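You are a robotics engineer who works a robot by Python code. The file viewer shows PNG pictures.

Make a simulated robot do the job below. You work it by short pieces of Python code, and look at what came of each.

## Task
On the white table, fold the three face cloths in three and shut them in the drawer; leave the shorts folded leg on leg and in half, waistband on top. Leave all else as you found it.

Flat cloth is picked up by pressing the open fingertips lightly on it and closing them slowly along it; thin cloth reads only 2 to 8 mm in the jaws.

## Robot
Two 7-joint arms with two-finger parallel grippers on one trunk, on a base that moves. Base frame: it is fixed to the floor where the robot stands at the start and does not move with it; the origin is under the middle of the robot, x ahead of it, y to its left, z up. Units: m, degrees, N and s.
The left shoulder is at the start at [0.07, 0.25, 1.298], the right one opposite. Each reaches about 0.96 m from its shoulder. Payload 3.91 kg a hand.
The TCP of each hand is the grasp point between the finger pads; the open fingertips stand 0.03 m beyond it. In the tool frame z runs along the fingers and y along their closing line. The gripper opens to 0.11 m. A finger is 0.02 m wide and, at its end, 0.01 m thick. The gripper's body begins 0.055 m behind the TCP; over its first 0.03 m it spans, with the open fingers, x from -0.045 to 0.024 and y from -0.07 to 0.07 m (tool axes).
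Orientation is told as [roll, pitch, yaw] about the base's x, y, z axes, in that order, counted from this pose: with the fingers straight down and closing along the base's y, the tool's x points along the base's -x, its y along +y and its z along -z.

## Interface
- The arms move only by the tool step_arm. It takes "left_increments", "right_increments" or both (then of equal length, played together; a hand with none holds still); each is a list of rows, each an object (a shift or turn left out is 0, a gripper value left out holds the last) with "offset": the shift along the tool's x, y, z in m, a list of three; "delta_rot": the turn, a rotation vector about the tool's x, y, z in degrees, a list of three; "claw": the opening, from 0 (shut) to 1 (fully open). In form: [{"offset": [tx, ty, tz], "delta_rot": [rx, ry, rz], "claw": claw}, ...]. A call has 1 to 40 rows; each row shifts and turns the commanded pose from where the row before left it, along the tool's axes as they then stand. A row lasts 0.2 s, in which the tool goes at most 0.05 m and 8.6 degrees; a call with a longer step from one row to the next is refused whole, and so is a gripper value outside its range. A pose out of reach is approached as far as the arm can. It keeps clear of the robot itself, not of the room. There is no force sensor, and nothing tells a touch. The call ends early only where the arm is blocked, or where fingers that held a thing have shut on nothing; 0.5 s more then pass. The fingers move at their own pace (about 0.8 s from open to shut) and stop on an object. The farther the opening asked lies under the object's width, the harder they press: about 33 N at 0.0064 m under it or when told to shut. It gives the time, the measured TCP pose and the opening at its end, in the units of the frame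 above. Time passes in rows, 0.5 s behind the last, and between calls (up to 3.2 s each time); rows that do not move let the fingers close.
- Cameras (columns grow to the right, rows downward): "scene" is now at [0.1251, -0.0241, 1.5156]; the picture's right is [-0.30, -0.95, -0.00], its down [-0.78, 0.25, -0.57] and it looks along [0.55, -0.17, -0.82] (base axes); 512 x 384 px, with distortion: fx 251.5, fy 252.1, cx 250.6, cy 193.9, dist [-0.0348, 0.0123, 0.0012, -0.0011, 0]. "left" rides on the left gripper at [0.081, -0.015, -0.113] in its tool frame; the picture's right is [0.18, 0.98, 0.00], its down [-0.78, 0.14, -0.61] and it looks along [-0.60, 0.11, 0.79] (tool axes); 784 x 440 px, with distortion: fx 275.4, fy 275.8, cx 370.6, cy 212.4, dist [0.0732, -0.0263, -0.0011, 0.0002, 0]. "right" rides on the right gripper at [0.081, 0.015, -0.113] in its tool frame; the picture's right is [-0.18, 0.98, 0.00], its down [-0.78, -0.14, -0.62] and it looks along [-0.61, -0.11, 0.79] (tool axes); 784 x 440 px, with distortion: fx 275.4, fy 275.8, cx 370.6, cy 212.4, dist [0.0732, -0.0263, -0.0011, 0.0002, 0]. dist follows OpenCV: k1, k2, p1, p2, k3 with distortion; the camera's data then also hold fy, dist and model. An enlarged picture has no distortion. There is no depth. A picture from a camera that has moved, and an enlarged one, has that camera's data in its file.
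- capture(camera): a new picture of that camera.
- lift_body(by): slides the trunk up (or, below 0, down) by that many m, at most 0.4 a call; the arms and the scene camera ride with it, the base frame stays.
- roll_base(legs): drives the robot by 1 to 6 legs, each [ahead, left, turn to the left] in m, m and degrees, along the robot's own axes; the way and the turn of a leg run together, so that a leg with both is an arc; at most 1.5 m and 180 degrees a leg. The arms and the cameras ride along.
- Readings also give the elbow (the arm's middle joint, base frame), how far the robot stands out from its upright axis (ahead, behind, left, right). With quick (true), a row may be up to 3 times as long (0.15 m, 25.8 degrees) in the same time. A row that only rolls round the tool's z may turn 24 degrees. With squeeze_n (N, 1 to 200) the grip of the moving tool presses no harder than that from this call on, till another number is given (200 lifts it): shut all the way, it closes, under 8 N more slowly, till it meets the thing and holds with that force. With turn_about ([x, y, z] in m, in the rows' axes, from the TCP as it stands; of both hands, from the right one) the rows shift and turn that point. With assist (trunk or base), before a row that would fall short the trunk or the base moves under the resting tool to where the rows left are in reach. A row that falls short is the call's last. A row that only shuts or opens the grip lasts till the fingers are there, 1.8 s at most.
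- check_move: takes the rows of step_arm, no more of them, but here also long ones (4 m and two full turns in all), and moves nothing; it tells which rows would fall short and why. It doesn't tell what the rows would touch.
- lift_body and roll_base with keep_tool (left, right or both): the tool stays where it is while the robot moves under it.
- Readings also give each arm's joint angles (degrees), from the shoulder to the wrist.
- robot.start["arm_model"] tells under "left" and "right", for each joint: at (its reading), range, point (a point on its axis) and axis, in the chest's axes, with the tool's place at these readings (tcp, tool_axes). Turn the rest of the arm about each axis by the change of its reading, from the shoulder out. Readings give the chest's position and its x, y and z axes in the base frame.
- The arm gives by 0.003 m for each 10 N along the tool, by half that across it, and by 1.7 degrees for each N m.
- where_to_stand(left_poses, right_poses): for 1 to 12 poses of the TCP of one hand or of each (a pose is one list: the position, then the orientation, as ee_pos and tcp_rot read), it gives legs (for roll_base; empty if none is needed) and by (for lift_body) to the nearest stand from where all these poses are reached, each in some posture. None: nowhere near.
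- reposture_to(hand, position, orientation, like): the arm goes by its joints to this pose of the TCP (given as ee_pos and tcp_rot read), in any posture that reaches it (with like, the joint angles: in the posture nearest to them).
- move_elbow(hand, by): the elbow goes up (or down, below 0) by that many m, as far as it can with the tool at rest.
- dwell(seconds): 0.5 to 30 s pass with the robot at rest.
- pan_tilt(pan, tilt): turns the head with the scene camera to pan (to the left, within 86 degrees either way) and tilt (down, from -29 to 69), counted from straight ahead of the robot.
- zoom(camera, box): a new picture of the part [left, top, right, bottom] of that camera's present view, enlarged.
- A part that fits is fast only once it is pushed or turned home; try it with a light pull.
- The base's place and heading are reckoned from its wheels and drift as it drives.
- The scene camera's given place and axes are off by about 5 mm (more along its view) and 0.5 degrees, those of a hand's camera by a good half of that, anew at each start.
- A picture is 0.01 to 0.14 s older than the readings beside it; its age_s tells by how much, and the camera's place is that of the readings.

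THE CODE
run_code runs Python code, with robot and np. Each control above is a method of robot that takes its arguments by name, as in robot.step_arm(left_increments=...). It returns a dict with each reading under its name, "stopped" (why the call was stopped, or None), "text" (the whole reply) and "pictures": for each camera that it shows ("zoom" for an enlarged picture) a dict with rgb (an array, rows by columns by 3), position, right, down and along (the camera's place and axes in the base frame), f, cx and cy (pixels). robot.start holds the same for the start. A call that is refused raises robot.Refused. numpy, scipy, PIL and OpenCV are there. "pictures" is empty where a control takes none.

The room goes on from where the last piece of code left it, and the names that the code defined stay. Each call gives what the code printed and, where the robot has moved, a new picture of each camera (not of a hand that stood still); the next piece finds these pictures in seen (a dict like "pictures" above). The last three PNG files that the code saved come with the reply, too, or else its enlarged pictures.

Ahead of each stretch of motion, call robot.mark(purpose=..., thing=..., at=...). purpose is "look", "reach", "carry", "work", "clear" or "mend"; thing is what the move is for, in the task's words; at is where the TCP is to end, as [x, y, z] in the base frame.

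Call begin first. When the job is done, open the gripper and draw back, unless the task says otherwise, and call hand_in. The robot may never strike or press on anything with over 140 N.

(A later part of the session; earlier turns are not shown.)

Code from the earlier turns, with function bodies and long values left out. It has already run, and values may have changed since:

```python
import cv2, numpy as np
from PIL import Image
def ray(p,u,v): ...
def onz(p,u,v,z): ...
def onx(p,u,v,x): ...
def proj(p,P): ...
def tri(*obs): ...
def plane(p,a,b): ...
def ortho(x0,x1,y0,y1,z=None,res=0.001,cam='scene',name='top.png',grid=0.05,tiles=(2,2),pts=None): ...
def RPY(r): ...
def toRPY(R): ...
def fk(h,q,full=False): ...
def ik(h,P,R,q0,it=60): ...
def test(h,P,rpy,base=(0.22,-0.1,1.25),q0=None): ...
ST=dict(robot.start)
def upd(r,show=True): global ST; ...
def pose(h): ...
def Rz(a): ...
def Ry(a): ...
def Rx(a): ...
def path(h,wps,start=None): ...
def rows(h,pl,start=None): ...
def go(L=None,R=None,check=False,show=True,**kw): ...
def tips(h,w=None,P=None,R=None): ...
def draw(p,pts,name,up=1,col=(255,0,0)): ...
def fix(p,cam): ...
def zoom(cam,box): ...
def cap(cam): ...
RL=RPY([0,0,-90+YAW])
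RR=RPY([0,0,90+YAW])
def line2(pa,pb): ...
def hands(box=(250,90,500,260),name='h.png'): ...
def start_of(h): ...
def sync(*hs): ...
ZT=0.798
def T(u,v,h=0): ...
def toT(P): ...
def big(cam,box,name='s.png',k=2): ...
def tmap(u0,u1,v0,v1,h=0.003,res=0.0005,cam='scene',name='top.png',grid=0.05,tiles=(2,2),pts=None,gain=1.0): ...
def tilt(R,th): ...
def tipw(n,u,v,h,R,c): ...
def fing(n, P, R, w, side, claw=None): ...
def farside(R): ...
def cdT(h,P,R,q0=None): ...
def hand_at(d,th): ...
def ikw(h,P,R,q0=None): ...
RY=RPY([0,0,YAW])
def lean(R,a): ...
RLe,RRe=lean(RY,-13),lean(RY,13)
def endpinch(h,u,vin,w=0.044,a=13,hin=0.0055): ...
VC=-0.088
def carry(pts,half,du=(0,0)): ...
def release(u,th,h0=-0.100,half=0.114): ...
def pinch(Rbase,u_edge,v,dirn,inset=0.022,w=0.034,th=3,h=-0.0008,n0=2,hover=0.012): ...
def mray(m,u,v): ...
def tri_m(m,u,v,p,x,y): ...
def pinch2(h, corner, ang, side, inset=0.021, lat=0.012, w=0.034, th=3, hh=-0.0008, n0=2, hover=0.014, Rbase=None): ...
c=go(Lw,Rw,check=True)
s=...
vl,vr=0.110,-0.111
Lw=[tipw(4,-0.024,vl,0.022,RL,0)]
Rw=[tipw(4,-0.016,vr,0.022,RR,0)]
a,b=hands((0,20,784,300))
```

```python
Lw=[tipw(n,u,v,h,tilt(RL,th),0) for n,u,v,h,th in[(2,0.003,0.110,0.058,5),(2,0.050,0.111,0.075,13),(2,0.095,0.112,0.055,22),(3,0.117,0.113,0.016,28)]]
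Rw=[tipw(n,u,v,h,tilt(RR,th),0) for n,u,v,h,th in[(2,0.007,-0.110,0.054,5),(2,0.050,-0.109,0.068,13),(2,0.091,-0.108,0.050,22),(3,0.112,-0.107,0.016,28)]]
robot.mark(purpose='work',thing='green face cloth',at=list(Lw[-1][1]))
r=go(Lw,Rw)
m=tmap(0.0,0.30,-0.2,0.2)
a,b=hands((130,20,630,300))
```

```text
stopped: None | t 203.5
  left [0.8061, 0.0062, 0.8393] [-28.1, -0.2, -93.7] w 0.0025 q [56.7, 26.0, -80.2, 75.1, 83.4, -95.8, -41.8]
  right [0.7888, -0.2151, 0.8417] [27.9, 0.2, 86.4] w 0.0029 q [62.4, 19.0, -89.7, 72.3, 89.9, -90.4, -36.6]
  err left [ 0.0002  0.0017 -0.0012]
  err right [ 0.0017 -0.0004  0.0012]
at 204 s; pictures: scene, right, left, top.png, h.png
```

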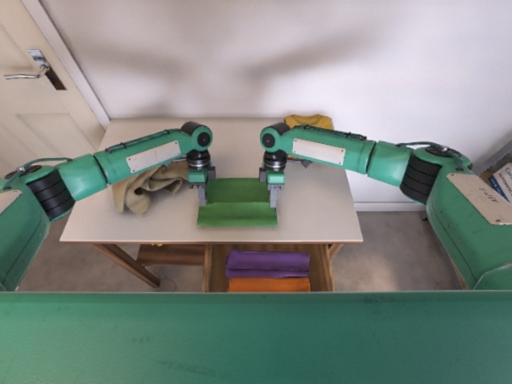

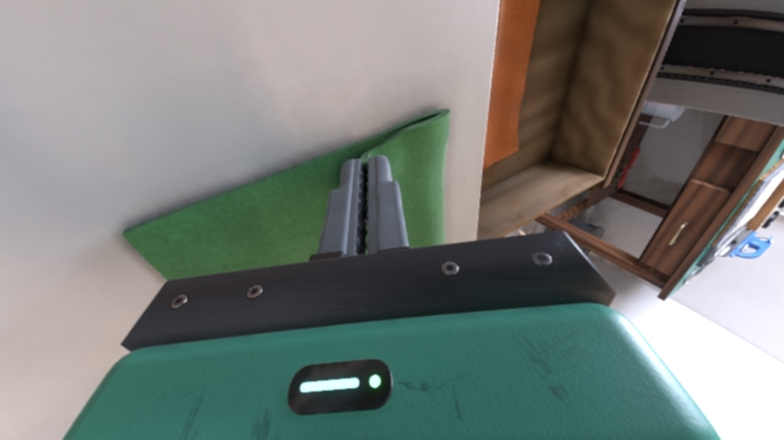

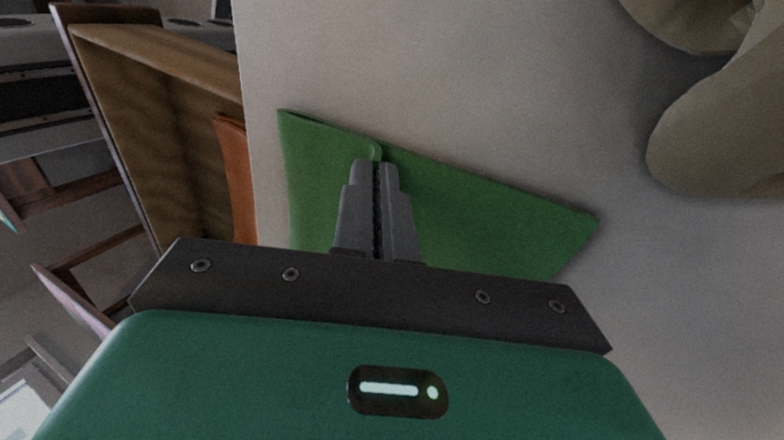

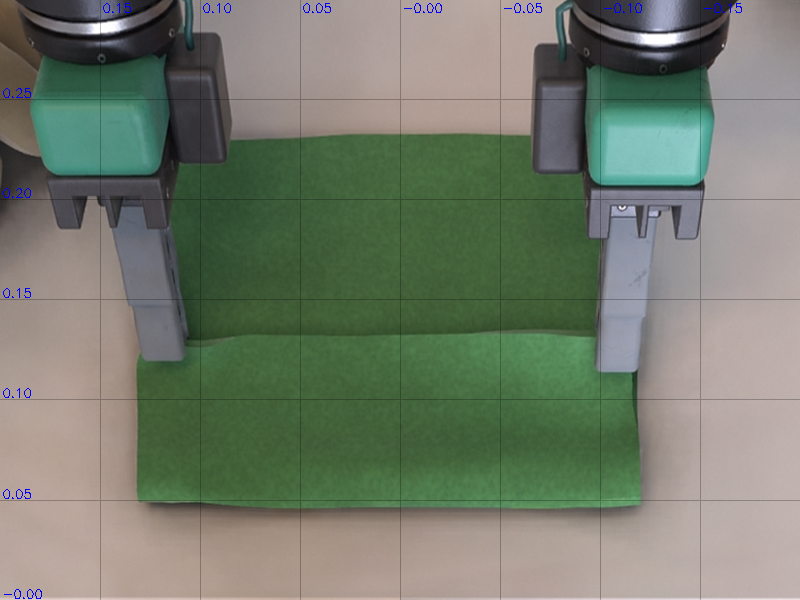

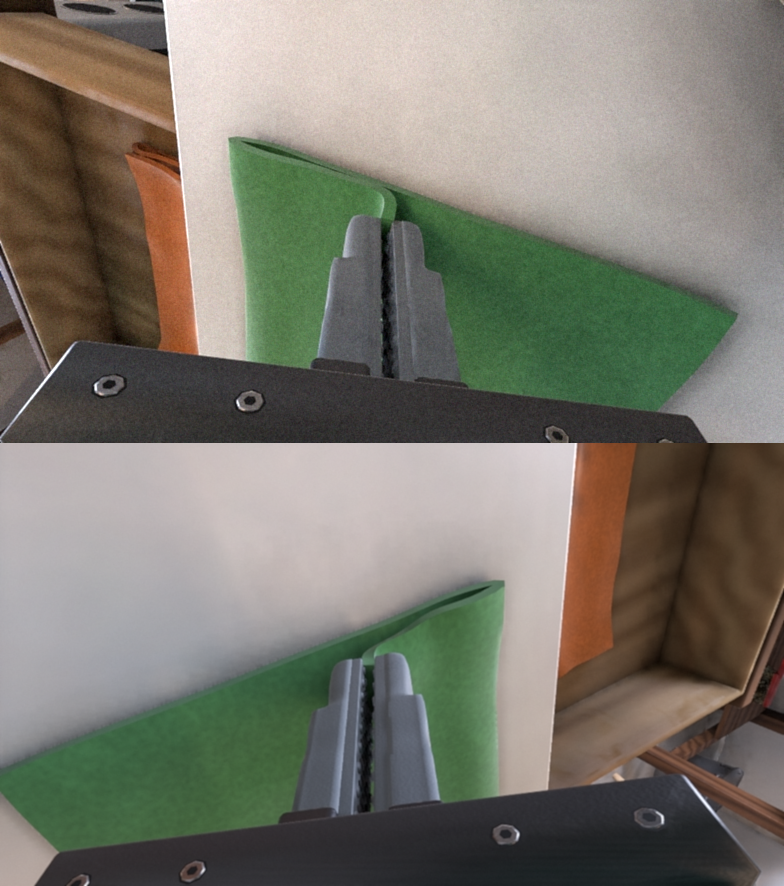

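```python
Ra,Rb=tilt(RL,28),tilt(RR,28)
Lw=[tipw(2,0.117,0.113,0.021,Ra,0.2),tipw(2,0.145,0.115,0.043,tilt(RL,20),0.27),tipw(4,0.224,0.120,0.036,tilt(RL,3),0.31)]
Rw=[tipw(2,0.112,-0.107,0.021,Rb,0.2),tipw(2,0.140,-0.107,0.043,tilt(RR,20),0.27),tipw(4,0.228,-0.106,0.036,tilt(RR,3),0.31)]
robot.mark(purpose='reach',thing='green face cloth',at=list(Lw[-1][1]))
r=go(Lw,Rw)
m=tmap(0.0,0.30,-0.2,0.2)
a,b=hands((100,20,660,300))
```

```text
stopped: None | t 206.4
  left [0.9012, 0.0072, 0.8625] [-3.2, -0.1, -93.9] w 0.0335 q [61.2, 27.3, -80.4, 76.7, 68.3, -82.2, -41.3]
  right [0.8913, -0.2216, 0.8639] [3.3, 0.2, 86.4] w 0.033 q [68.3, 18.6, -91.9, 71.4, 75.3, -77.3, -35.2]
  err left [ 0.0005  0.0016 -0.0015]
  err right [ 0.0008 -0.0014 -0.0001]
at 206 s; pictures: scene, right, left, top.png, h.png
```

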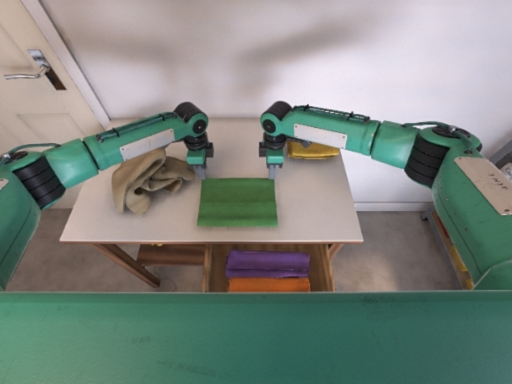

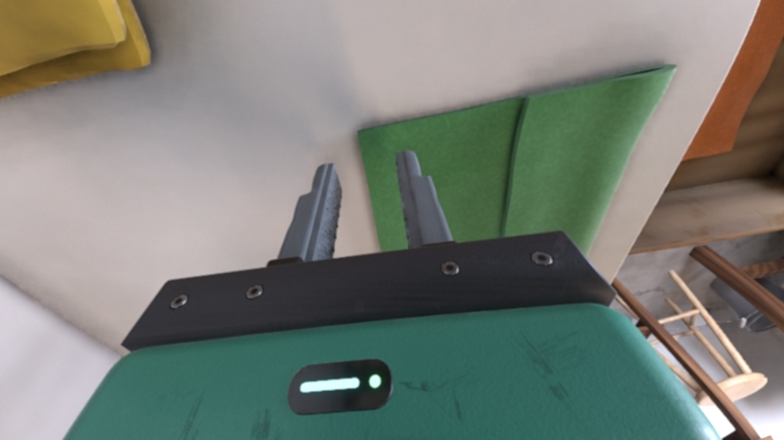

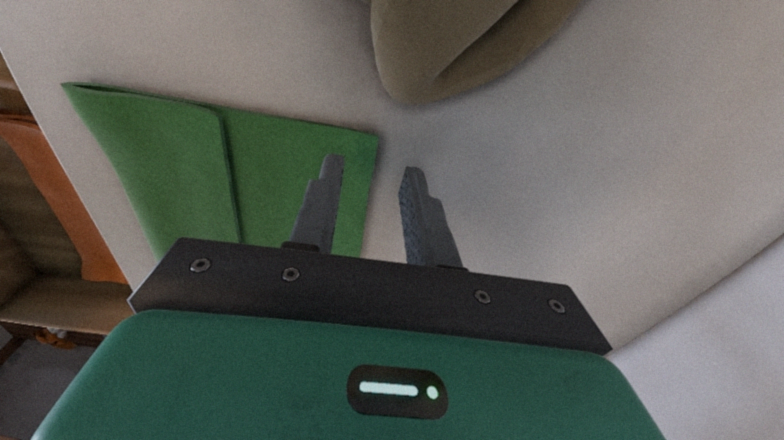

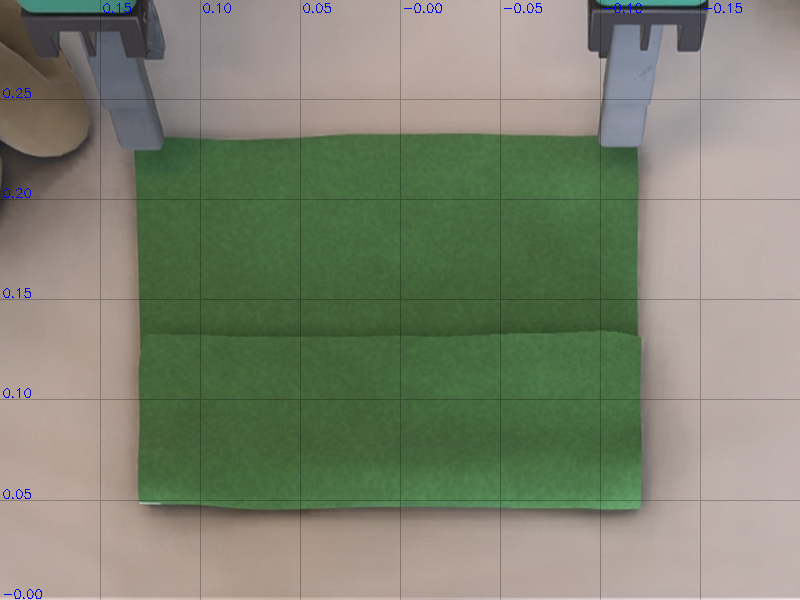

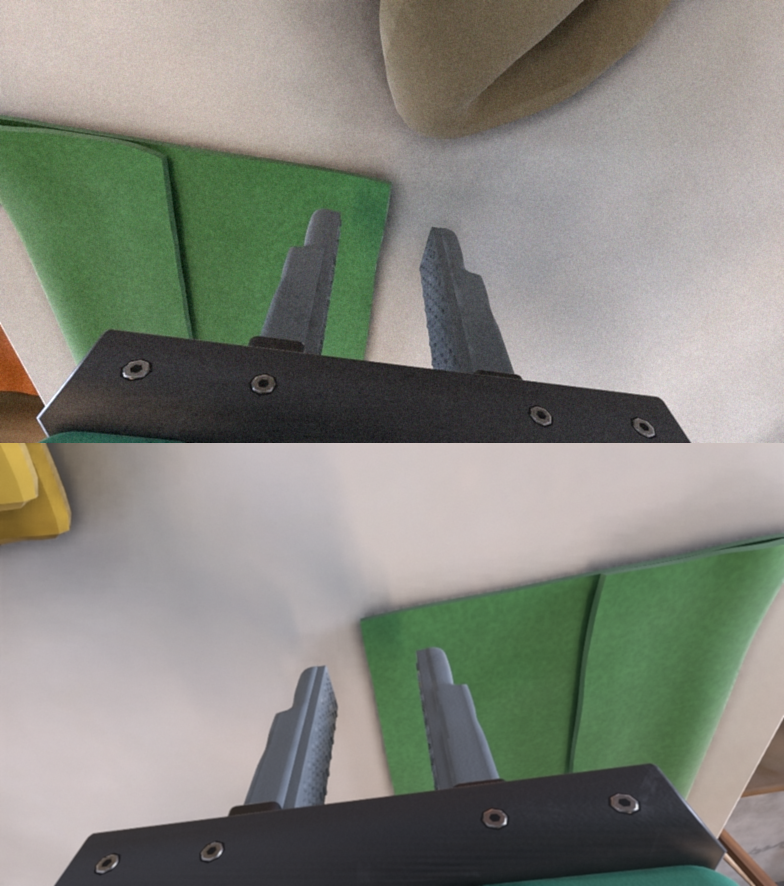

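```python
FL=toT(onz(a,390,183,0.801));FR=toT(onz(b,361,620-443,0.801));print(FL,FR)
Lw=pinch2('left',FL,180,1,Rbase=RL,inset=0.022,hh=-0.0012,lat=0.013);Rw=pinch2('right',FR,180,-1,Rbase=RR,inset=0.022,hh=-0.0002,lat=0.013)
r=go(Lw,Rw)
vl,vr=FL[1]-0.013,FR[1]+0.013
robot.mark(purpose='work',thing='green face cloth',at=list(T(0.19,vl,0.08)))
Lw=[tipw(2,0.205,vl,0.018,RL,0),tipw(2,0.192,vl,0.045,tilt(RL,-6),0)]
Rw=[tipw(2,0.208,vr,0.018,RR,0),tipw(2,0.194,vr,0.045,tilt(RR,-6),0)]
r=go(Lw,Rw)
a,b=hands((170,60,590,280))
```

```text
[0.2245 0.1336 0.003 ] [ 0.2309 -0.1205  0.003 ]
stopped: None | t 208.7
  left [0.8831, 0.0082, 0.8294] [-2.9, -0.5, -94.0] w 0.0077 q [57.9, 27.7, -81.0, 77.4, 66.0, -79.2, -40.6]
  right [0.8758, -0.221, 0.832] [3.0, 0.0, 86.6] w 0.0063 q [65.3, 18.8, -92.4, 71.7, 72.8, -74.8, -34.5]
  err left [0.0019 0.0008 0.0017]
  err right [ 0.0025 -0.0004  0.0033]
stopped: None | t 210.5
  left [0.8639, 0.0101, 0.8719] [5.9, -0.3, -93.7] w 0.0027 q [59.5, 33.6, -82.1, 91.8, 59.2, -78.1, -30.8]
  right [0.8527, -0.2204, 0.8731] [-5.8, -0.1, 86.5] w 0.0027 q [67.6, 24.5, -93.4, 87.4, 64.1, -74.3, -22.9]
  err left [-0.0002  0.0016 -0.0009]
  err right [ 0.001  -0.0011  0.0003]
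at 211 s; pictures: scene, right, left, h.png
```

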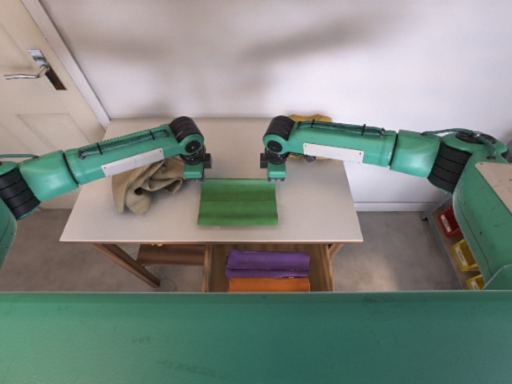

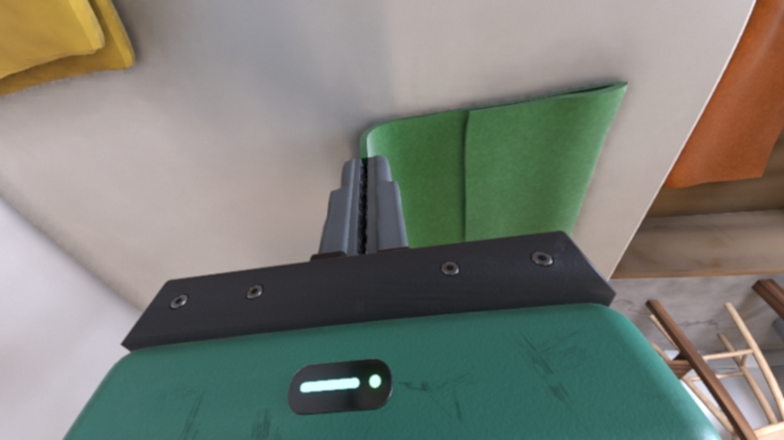

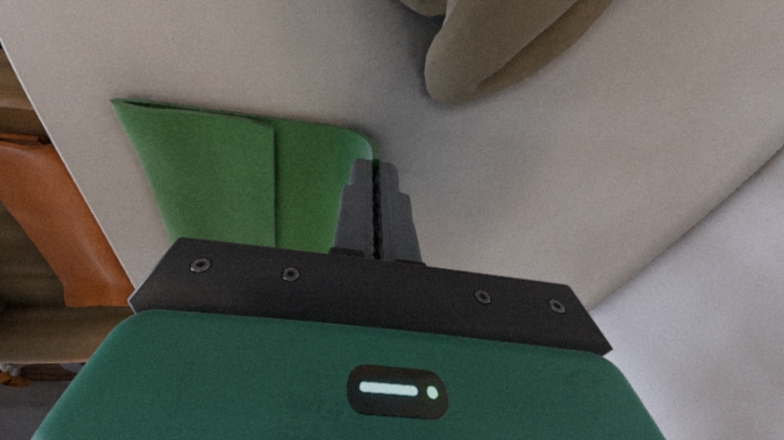

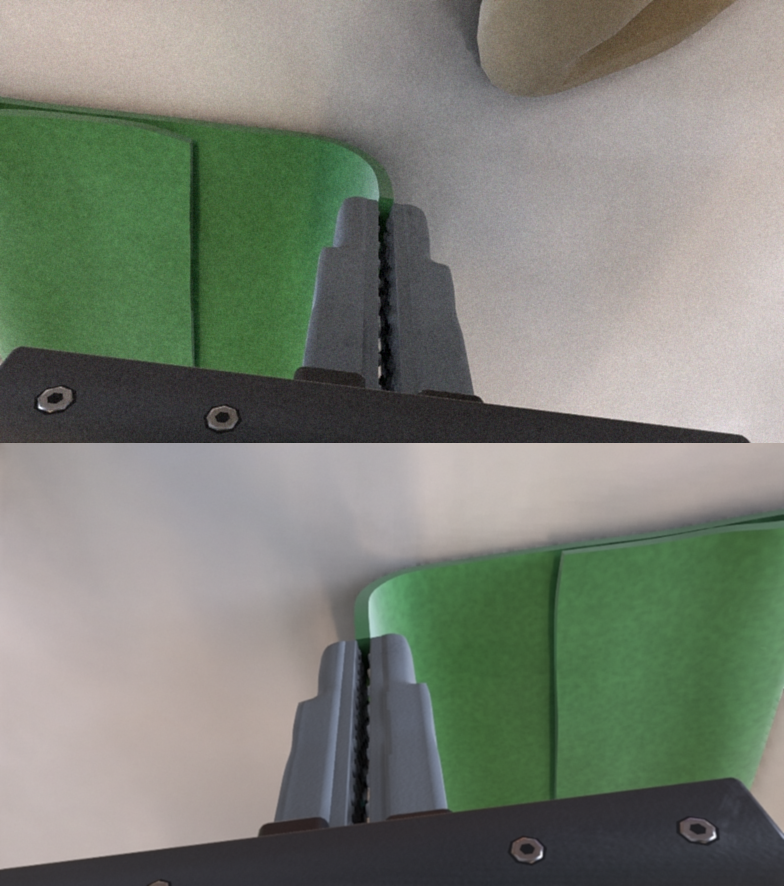

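```python
Lw=[tipw(n,u,vl-0.002*k,h,tilt(RL,th),0) for n,u,h,th,k in[(2,0.155,0.078,-14,0.5),(2,0.110,0.080,-23,1),(2,0.074,0.055,-31,1.5),(2,0.056,0.021,-36,2)]]
Rw=[tipw(n,u,vr,h,tilt(RR,th),0) for n,u,h,th in[(2,0.156,0.080,-14),(2,0.110,0.082,-23),(2,0.072,0.056,-31),(2,0.052,0.020,-36)]]
robot.mark(purpose='work',thing='green face cloth',at=list(Lw[-1][1]))
r=go(Lw,Rw)
m=tmap(0.0,0.25,-0.2,0.2)
a,b=hands((170,60,590,280))
```

```text
stopped: None | t 213.1
  left [0.7141, 0.0155, 0.843] [35.7, -0.3, -93.8] w 0.0027 q [44.3, 43.0, -93.3, 121.5, 6.4, -77.9, 1.1]
  right [0.6967, -0.211, 0.8433] [-35.8, -0.1, 86.4] w 0.0025 q [57.4, 30.0, -108.2, 117.8, 11.6, -83.3, 14.8]
  err left [ 0.0005  0.0016 -0.0003]
  err right [ 0.0012 -0.0016  0.001 ]
at 213 s; pictures: scene, right, left, top.png, h.png
```

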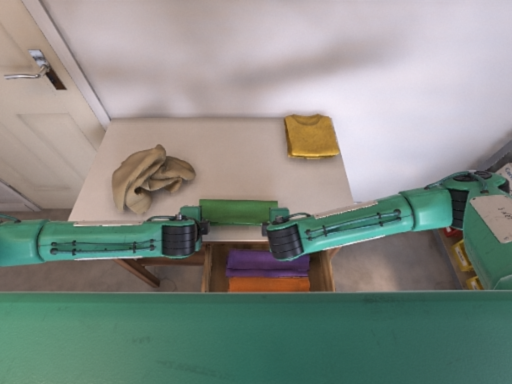

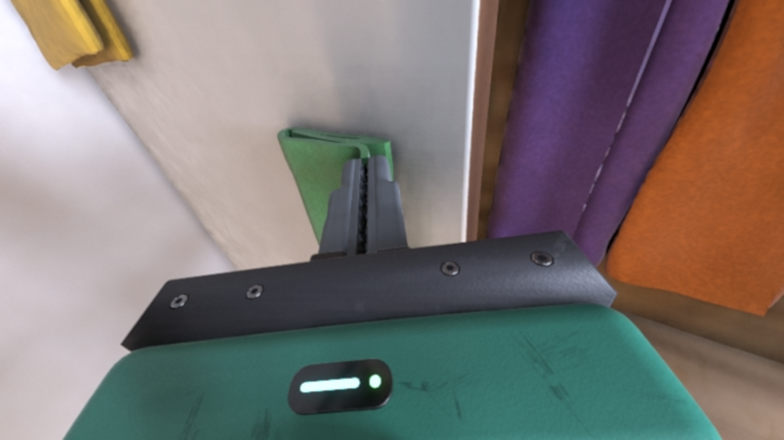

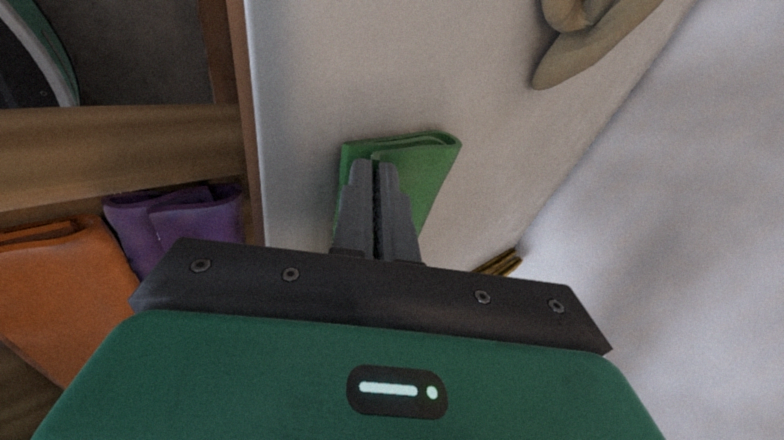

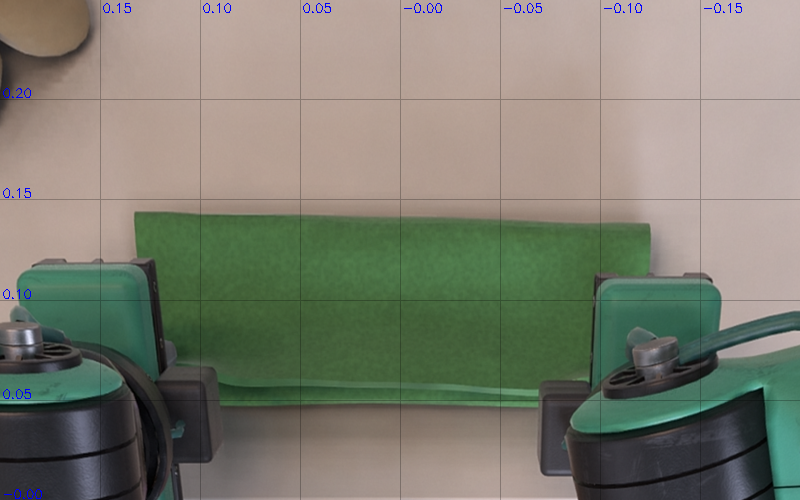

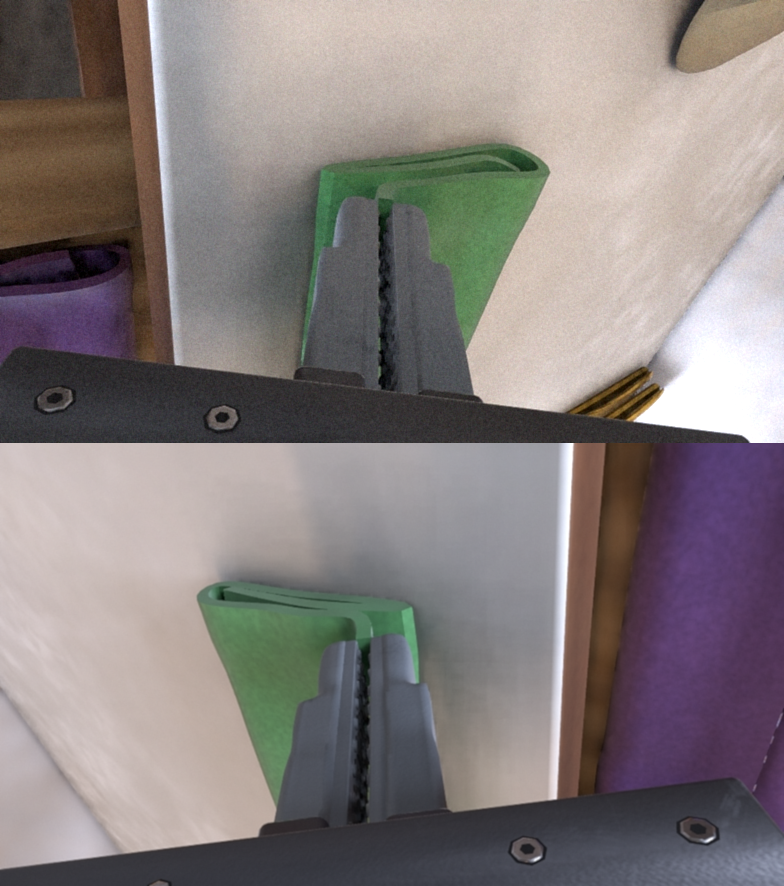

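```python
Ra,Rb=tilt(RL,-36),tilt(RR,-36)
Lw=[tipw(2,0.056,vl-0.004,0.026,Ra,0.18),tipw(2,0.040,0.119,0.050,Rz(10)@tilt(RL,-32),0.25),tipw(12,0.093,0.121,0.05,RLe,0.40)]
Rw=[tipw(2,0.052,vr,0.026,Rb,0.18),tipw(2,0.037,-0.109,0.050,Rz(-10)@tilt(RR,-32),0.25),tipw(12,0.090,-0.111,0.05,RRe,0.40)]
c=go(Lw,Rw,check=True)
if 'every row' in c['text']:
    robot.mark(purpose='reach',thing='green face cloth',at=list(Lw[-1][1]))
    r=go(Lw,Rw)
    m=tmap(0.0,0.25,-0.2,0.2)
    a,b=hands((130,0,630,280))
```

```text
maxstep 0.015 7.5 every row is in reach
stopped: None | t 217.8
  left [0.7698, 0.0236, 0.8763] [-13.4, 0.2, -3.8] w 0.0428 q [33.7, 38.2, -53.2, 106.6, 57.5, -85.8, 51.6]
  right [0.7516, -0.2239, 0.8774] [12.9, -0.1, -3.6] w 0.0445 q [41.8, 32.3, -64.9, 104.9, 56.7, -83.5, 61.6]
  err left [ 0.001   0.0019 -0.0009]
  err right [ 0.0012 -0.0007  0.0002]
at 218 s; pictures: scene, right, left, top.png, h.png
```

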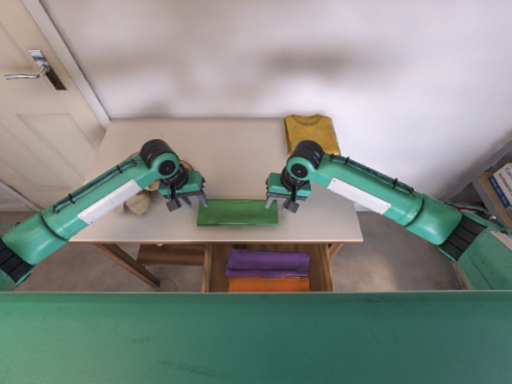

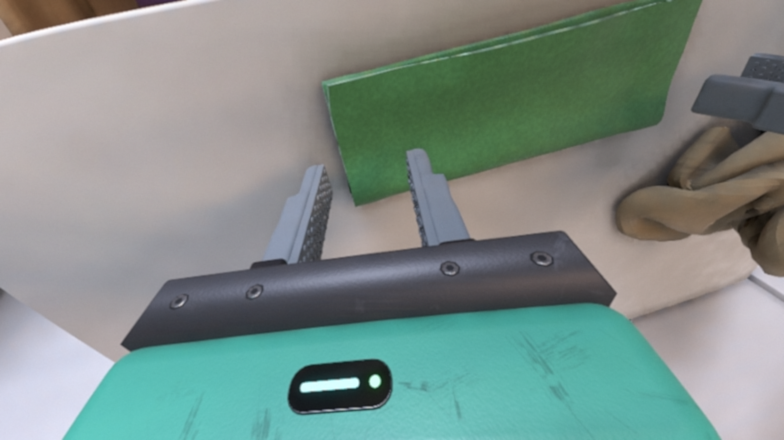

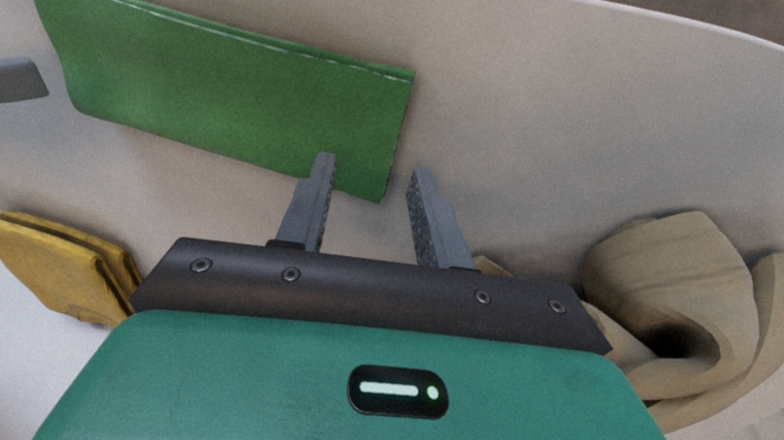

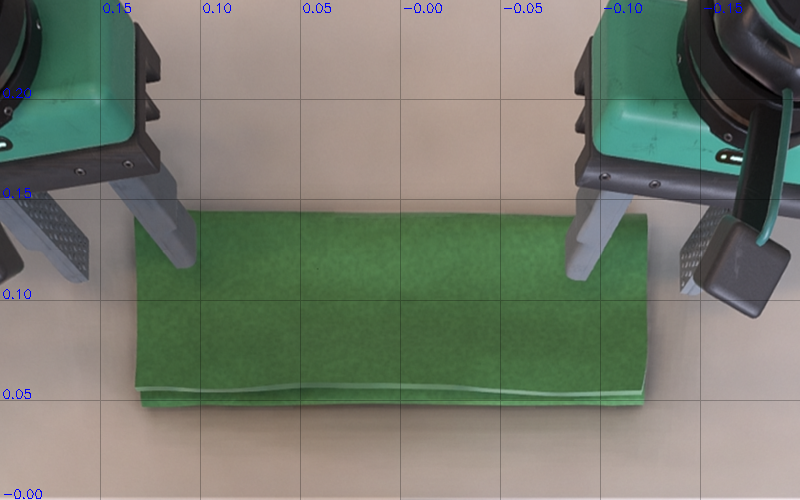

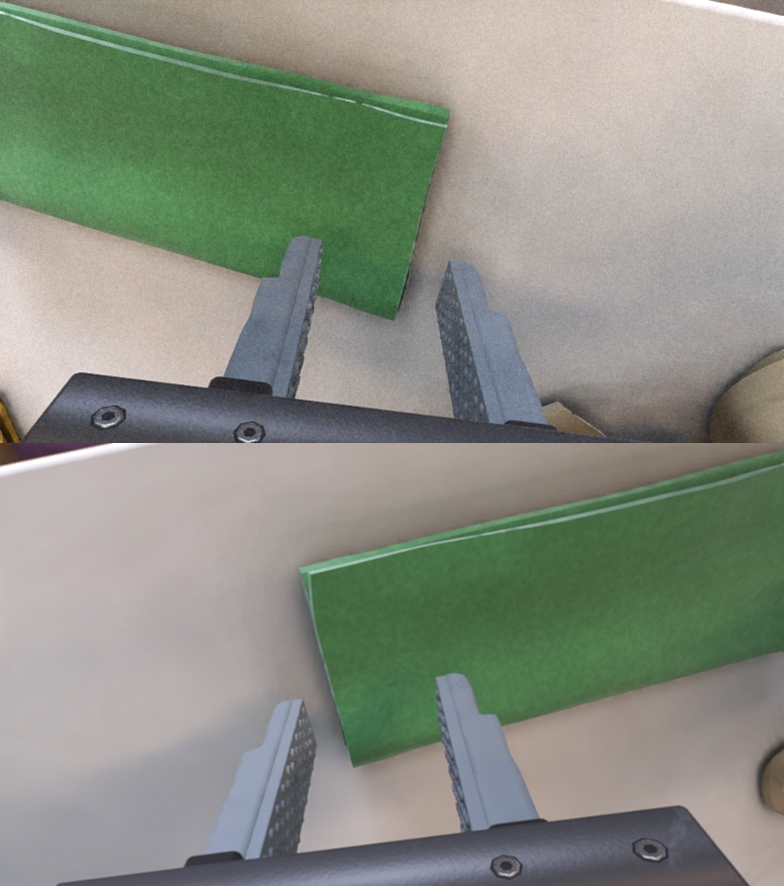

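```python
print(toT(onz(a,449,110,0.803)),toT(onz(a,395,319,0.806)),toT(onz(b,300,568-443,0.803)),toT(onz(b,354,766-443,0.806)))
Lw=endpinch('left',0.092,0.100);Rw=endpinch('right',0.091,-0.090,hin=0.0065)
r=go(Lw,Rw)
robot.mark(purpose='carry',thing='green face cloth',at=list(T(-0.226,0.019,-0.07)))
Lw=[tipw(2,0.092,0.106,0.02,lean(RY,-13),0),tipw(3,0.078,0.101,0.058,lean(RY,-10),0)]
Rw=[tipw(2,0.091,-0.096,0.02,lean(RY,13),0),tipw(3,0.077,-0.104,0.058,lean(RY,10),0)]
if min(ST['left_grip_width'],ST['right_grip_width'])>0.004: r=go(Lw,Rw)
a,b=hands((130,0,630,280))
```

```text
[0.0442 0.1298 0.005 ] [0.1401 0.1289 0.008 ] [ 0.0486 -0.12    0.005 ] [ 0.142  -0.1194  0.008 ]
stopped: None | t 220.3
  left [0.7681, 0.0079, 0.835] [-13.4, 0.1, -4.0] w 0.008 q [31.8, 35.2, -55.2, 101.9, 54.0, -82.2, 50.1]
  right [0.7536, -0.2087, 0.8355] [13.2, -0.3, -3.5] w 0.0069 q [40.0, 29.7, -67.2, 99.6, 53.9, -79.0, 60.1]
  err left [0.0013 0.0023 0.0034]
  err right [ 0.0012 -0.0016  0.0029]
stopped: None | t 221.8
  left [0.7528, 0.0039, 0.8853] [-10.5, 0.0, -4.0] w 0.0071 q [34.2, 35.8, -54.8, 109.5, 54.1, -90.1, 56.2]
  right [0.7384, -0.2147, 0.8863] [10.0, -0.3, -3.6] w 0.0067 q [42.7, 31.1, -66.4, 107.3, 54.9, -87.3, 65.4]
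  err left [ 0.0003  0.0028 -0.0002]
  err right [ 0.0004 -0.0009  0.0008]
at 222 s; pictures: scene, right, left, h.png
```

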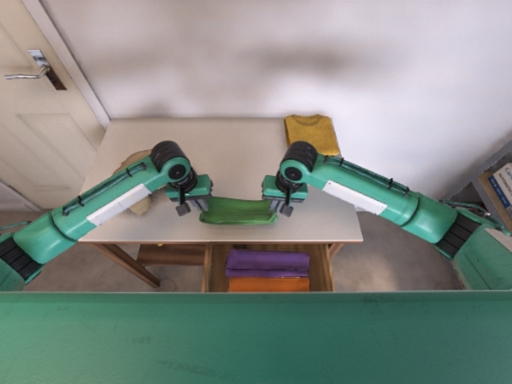

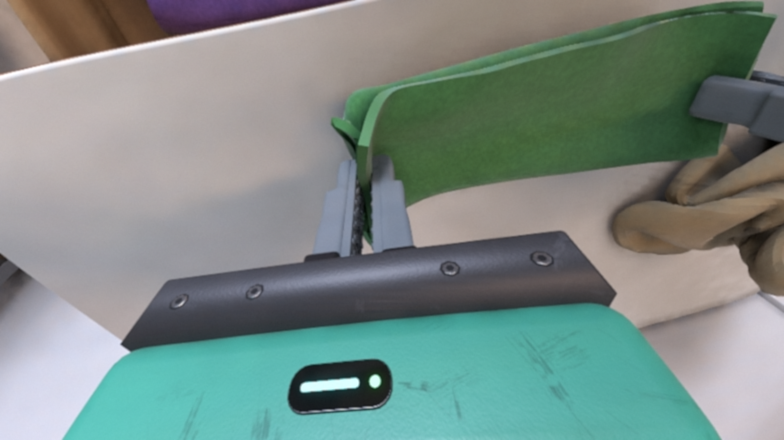

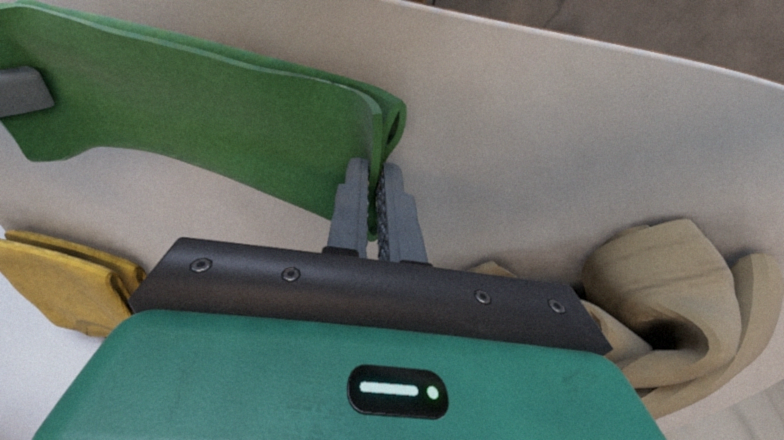

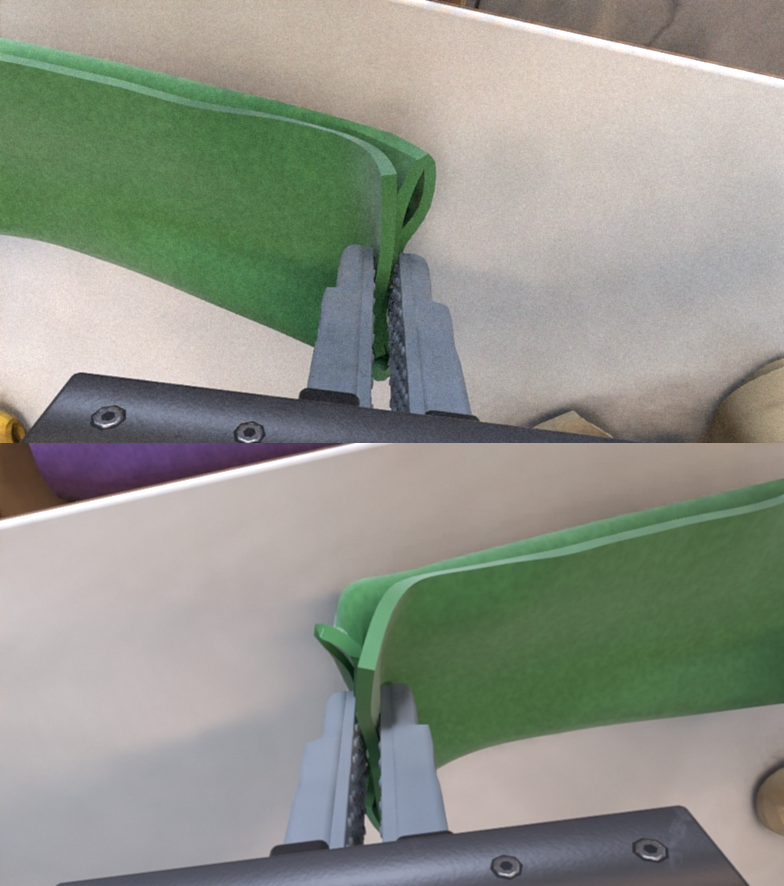

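```python
Lw,Rw=carry([(4,-0.04,-0.045,0.06,7,0),(6,-0.205,VC,0.0,2,0),(2,-0.220,VC,-0.035,0,0)],0.106)
L2,R2=carry([(4,-0.226,VC,-0.101,0,0)],0.106)
c=go(Lw+L2,Rw+R2,check=True)
if 'every row' in c['text']:
    r=go(Lw,Rw)
    l=cap('left');p=cap('right')
    Image.fromarray(np.vstack([np.clip(l['rgb']*2.2,0,255).astype(np.uint8),np.clip(p['rgb']*1.5,0,255).astype(np.uint8)])).save('h.png')
```

```text
maxstep 0.035 1.0 every row is in reach
stopped: None | t 224.7
  left [0.4486, -0.0675, 0.7941] [-0.6, -0.1, -3.6] w 0.0062 q [13.0, 27.8, -82.5, 125.5, 16.5, -98.4, 85.7]
  right [0.437, -0.2807, 0.7944] [0.7, 0.1, -3.6] w 0.0064 q [16.2, 47.6, -84.9, 132.8, 20.1, -85.8, 85.1]
  err left [-0.001   0.0007  0.0011]
  err right [ 0.0007 -0.0009  0.0014]
at 225 s; pictures: scene, right, left, h.png
```

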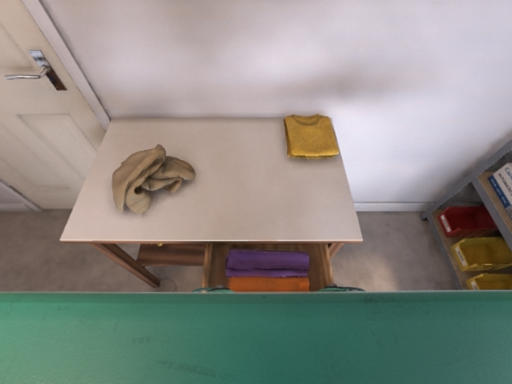

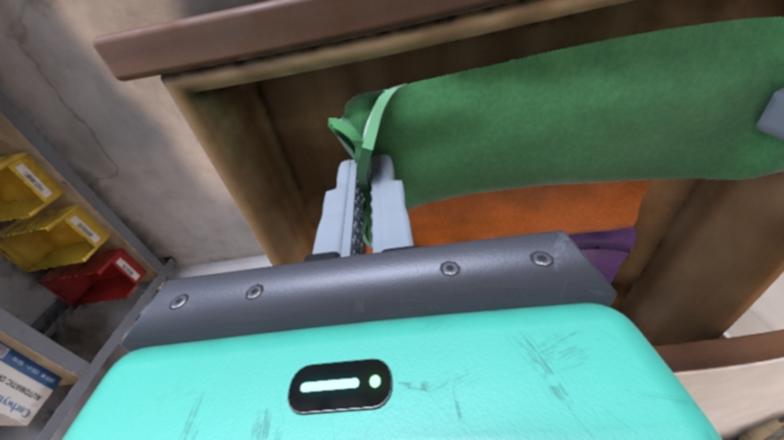

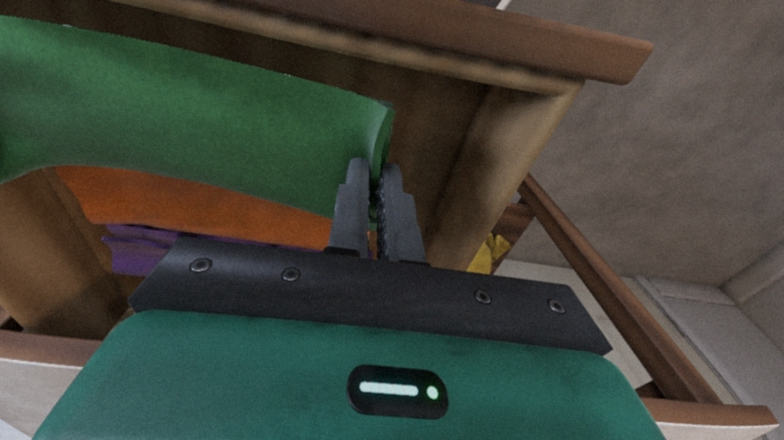

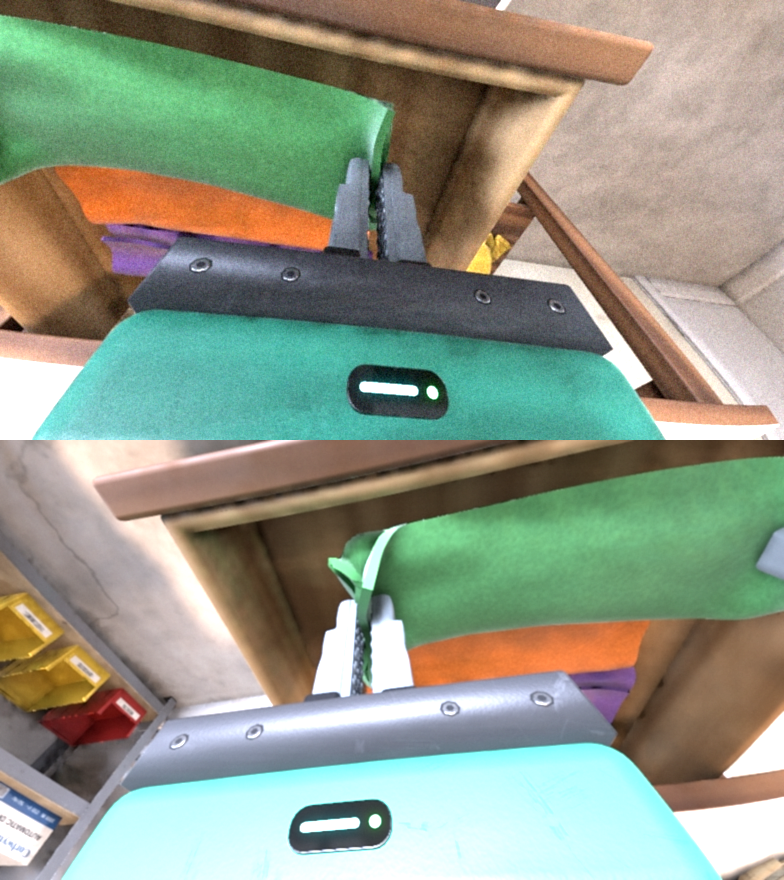

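```python
print('front wall rim',toT(onz(l,556,96,ZT-0.04)),toT(onz(p,192,92,ZT-0.04)),'floor corner',toT(onz(l,489,87,ZT-0.114)),toT(onz(p,257,84,ZT-0.114)))
uw=toT(onz(l,556,96,ZT-0.04))[0]
uc=-0.2245
L2,R2=carry([(4,uc,VC,-0.101,0,0)],0.106)
r=go(L2,R2)
L2,R2=release(uc,0,h0=-0.101,half=0.106)
L2[-1]=tipw(4,uc+0.01,VC+0.135,0.02,RY,0.35);R2[-1]=tipw(4,uc+0.01,VC-0.135,0.02,RY,0.35)
c=go(L2,R2,check=True)
l=cap('left');p=cap('right')
Image.fromarray(np.vstack([np.clip(l['rgb']*2.2,0,255).astype(np.uint8),np.clip(p['rgb']*1.5,0,255).astype(np.uint8)])).save('h.png')
```

```text
front wall rim [-0.2774  0.1006 -0.04  ] [-0.2749 -0.2691 -0.04  ] floor corner [-0.2631  0.0975 -0.114 ] [-0.2609 -0.2658 -0.114 ]
stopped: None | t 226.0
  left [0.4439, -0.0675, 0.728] [-0.5, 0.0, -3.6] w 0.0062 q [11.5, 27.8, -84.5, 115.9, 14.0, -88.6, 84.8]
  right [0.4327, -0.2809, 0.7284] [0.6, 0.1, -3.5] w 0.0064 q [14.4, 45.6, -87.1, 122.7, 16.9, -77.5, 84.2]
  err left [-0.0012  0.0004  0.001 ]
  err right [ 0.0009 -0.0014  0.0014]
maxstep 0.036 0.0 every row is in reach
at 226 s; pictures: scene, right, left, h.png
```

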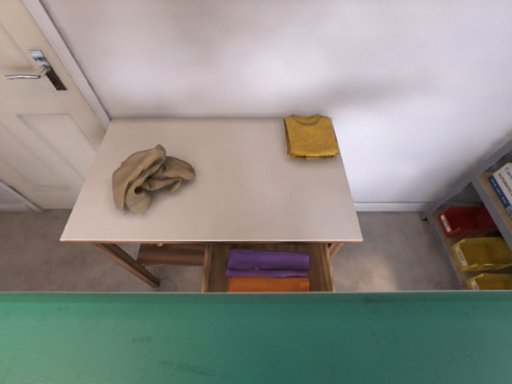

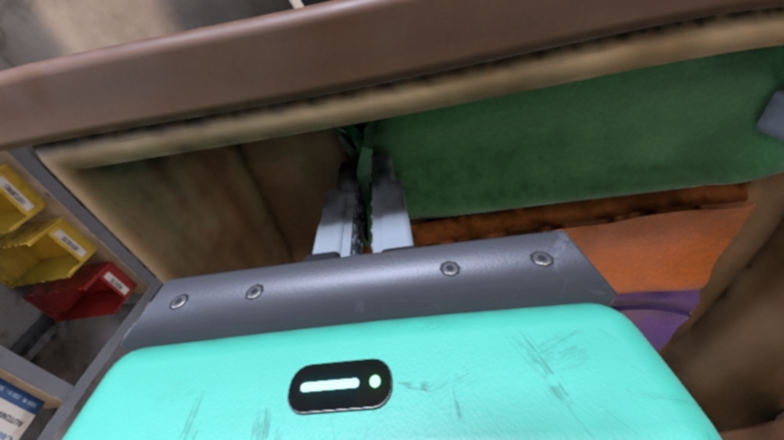

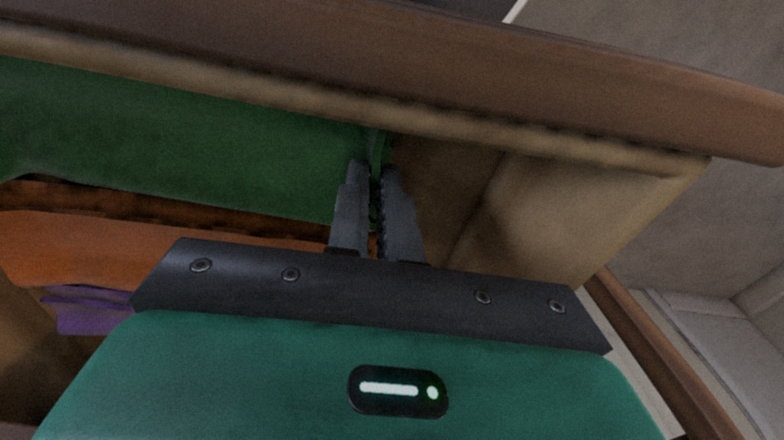

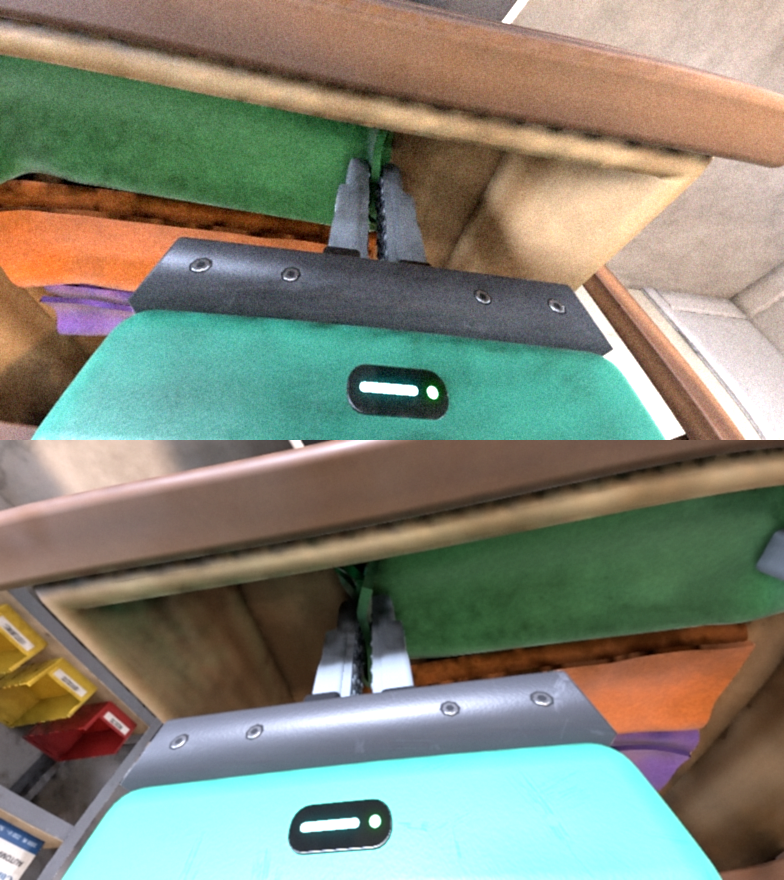

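```python
robot.mark(purpose='clear',thing='green face cloth',at=list(L2[-1][1]))
r=go(L2,R2)
l=zoom('left',[0,0,480,270]);p=zoom('right',[300,0,784,270])
Image.fromarray(np.vstack([np.clip(l['rgb']*2.2,0,255).astype(np.uint8),np.clip(p['rgb']*1.5,0,255).astype(np.uint8)])).save('h.png')
```

```text
stopped: None | t 229.0
  left [0.4575, -0.037, 0.8477] [-0.4, 0.2, -3.9] w 0.0391 q [14.9, 31.6, -79.6, 134.8, 21.1, -104.6, 85.9]
  right [0.4419, -0.3105, 0.8479] [0.2, 0.0, -3.6] w 0.0385 q [19.2, 53.9, -82.9, 141.3, 24.8, -89.0, 85.1]
  err left [ 0.0006  0.0026 -0.0003]
  err right [ 0.002  -0.0014 -0.0001]
at 229 s; pictures: scene, right, left, h.png
```

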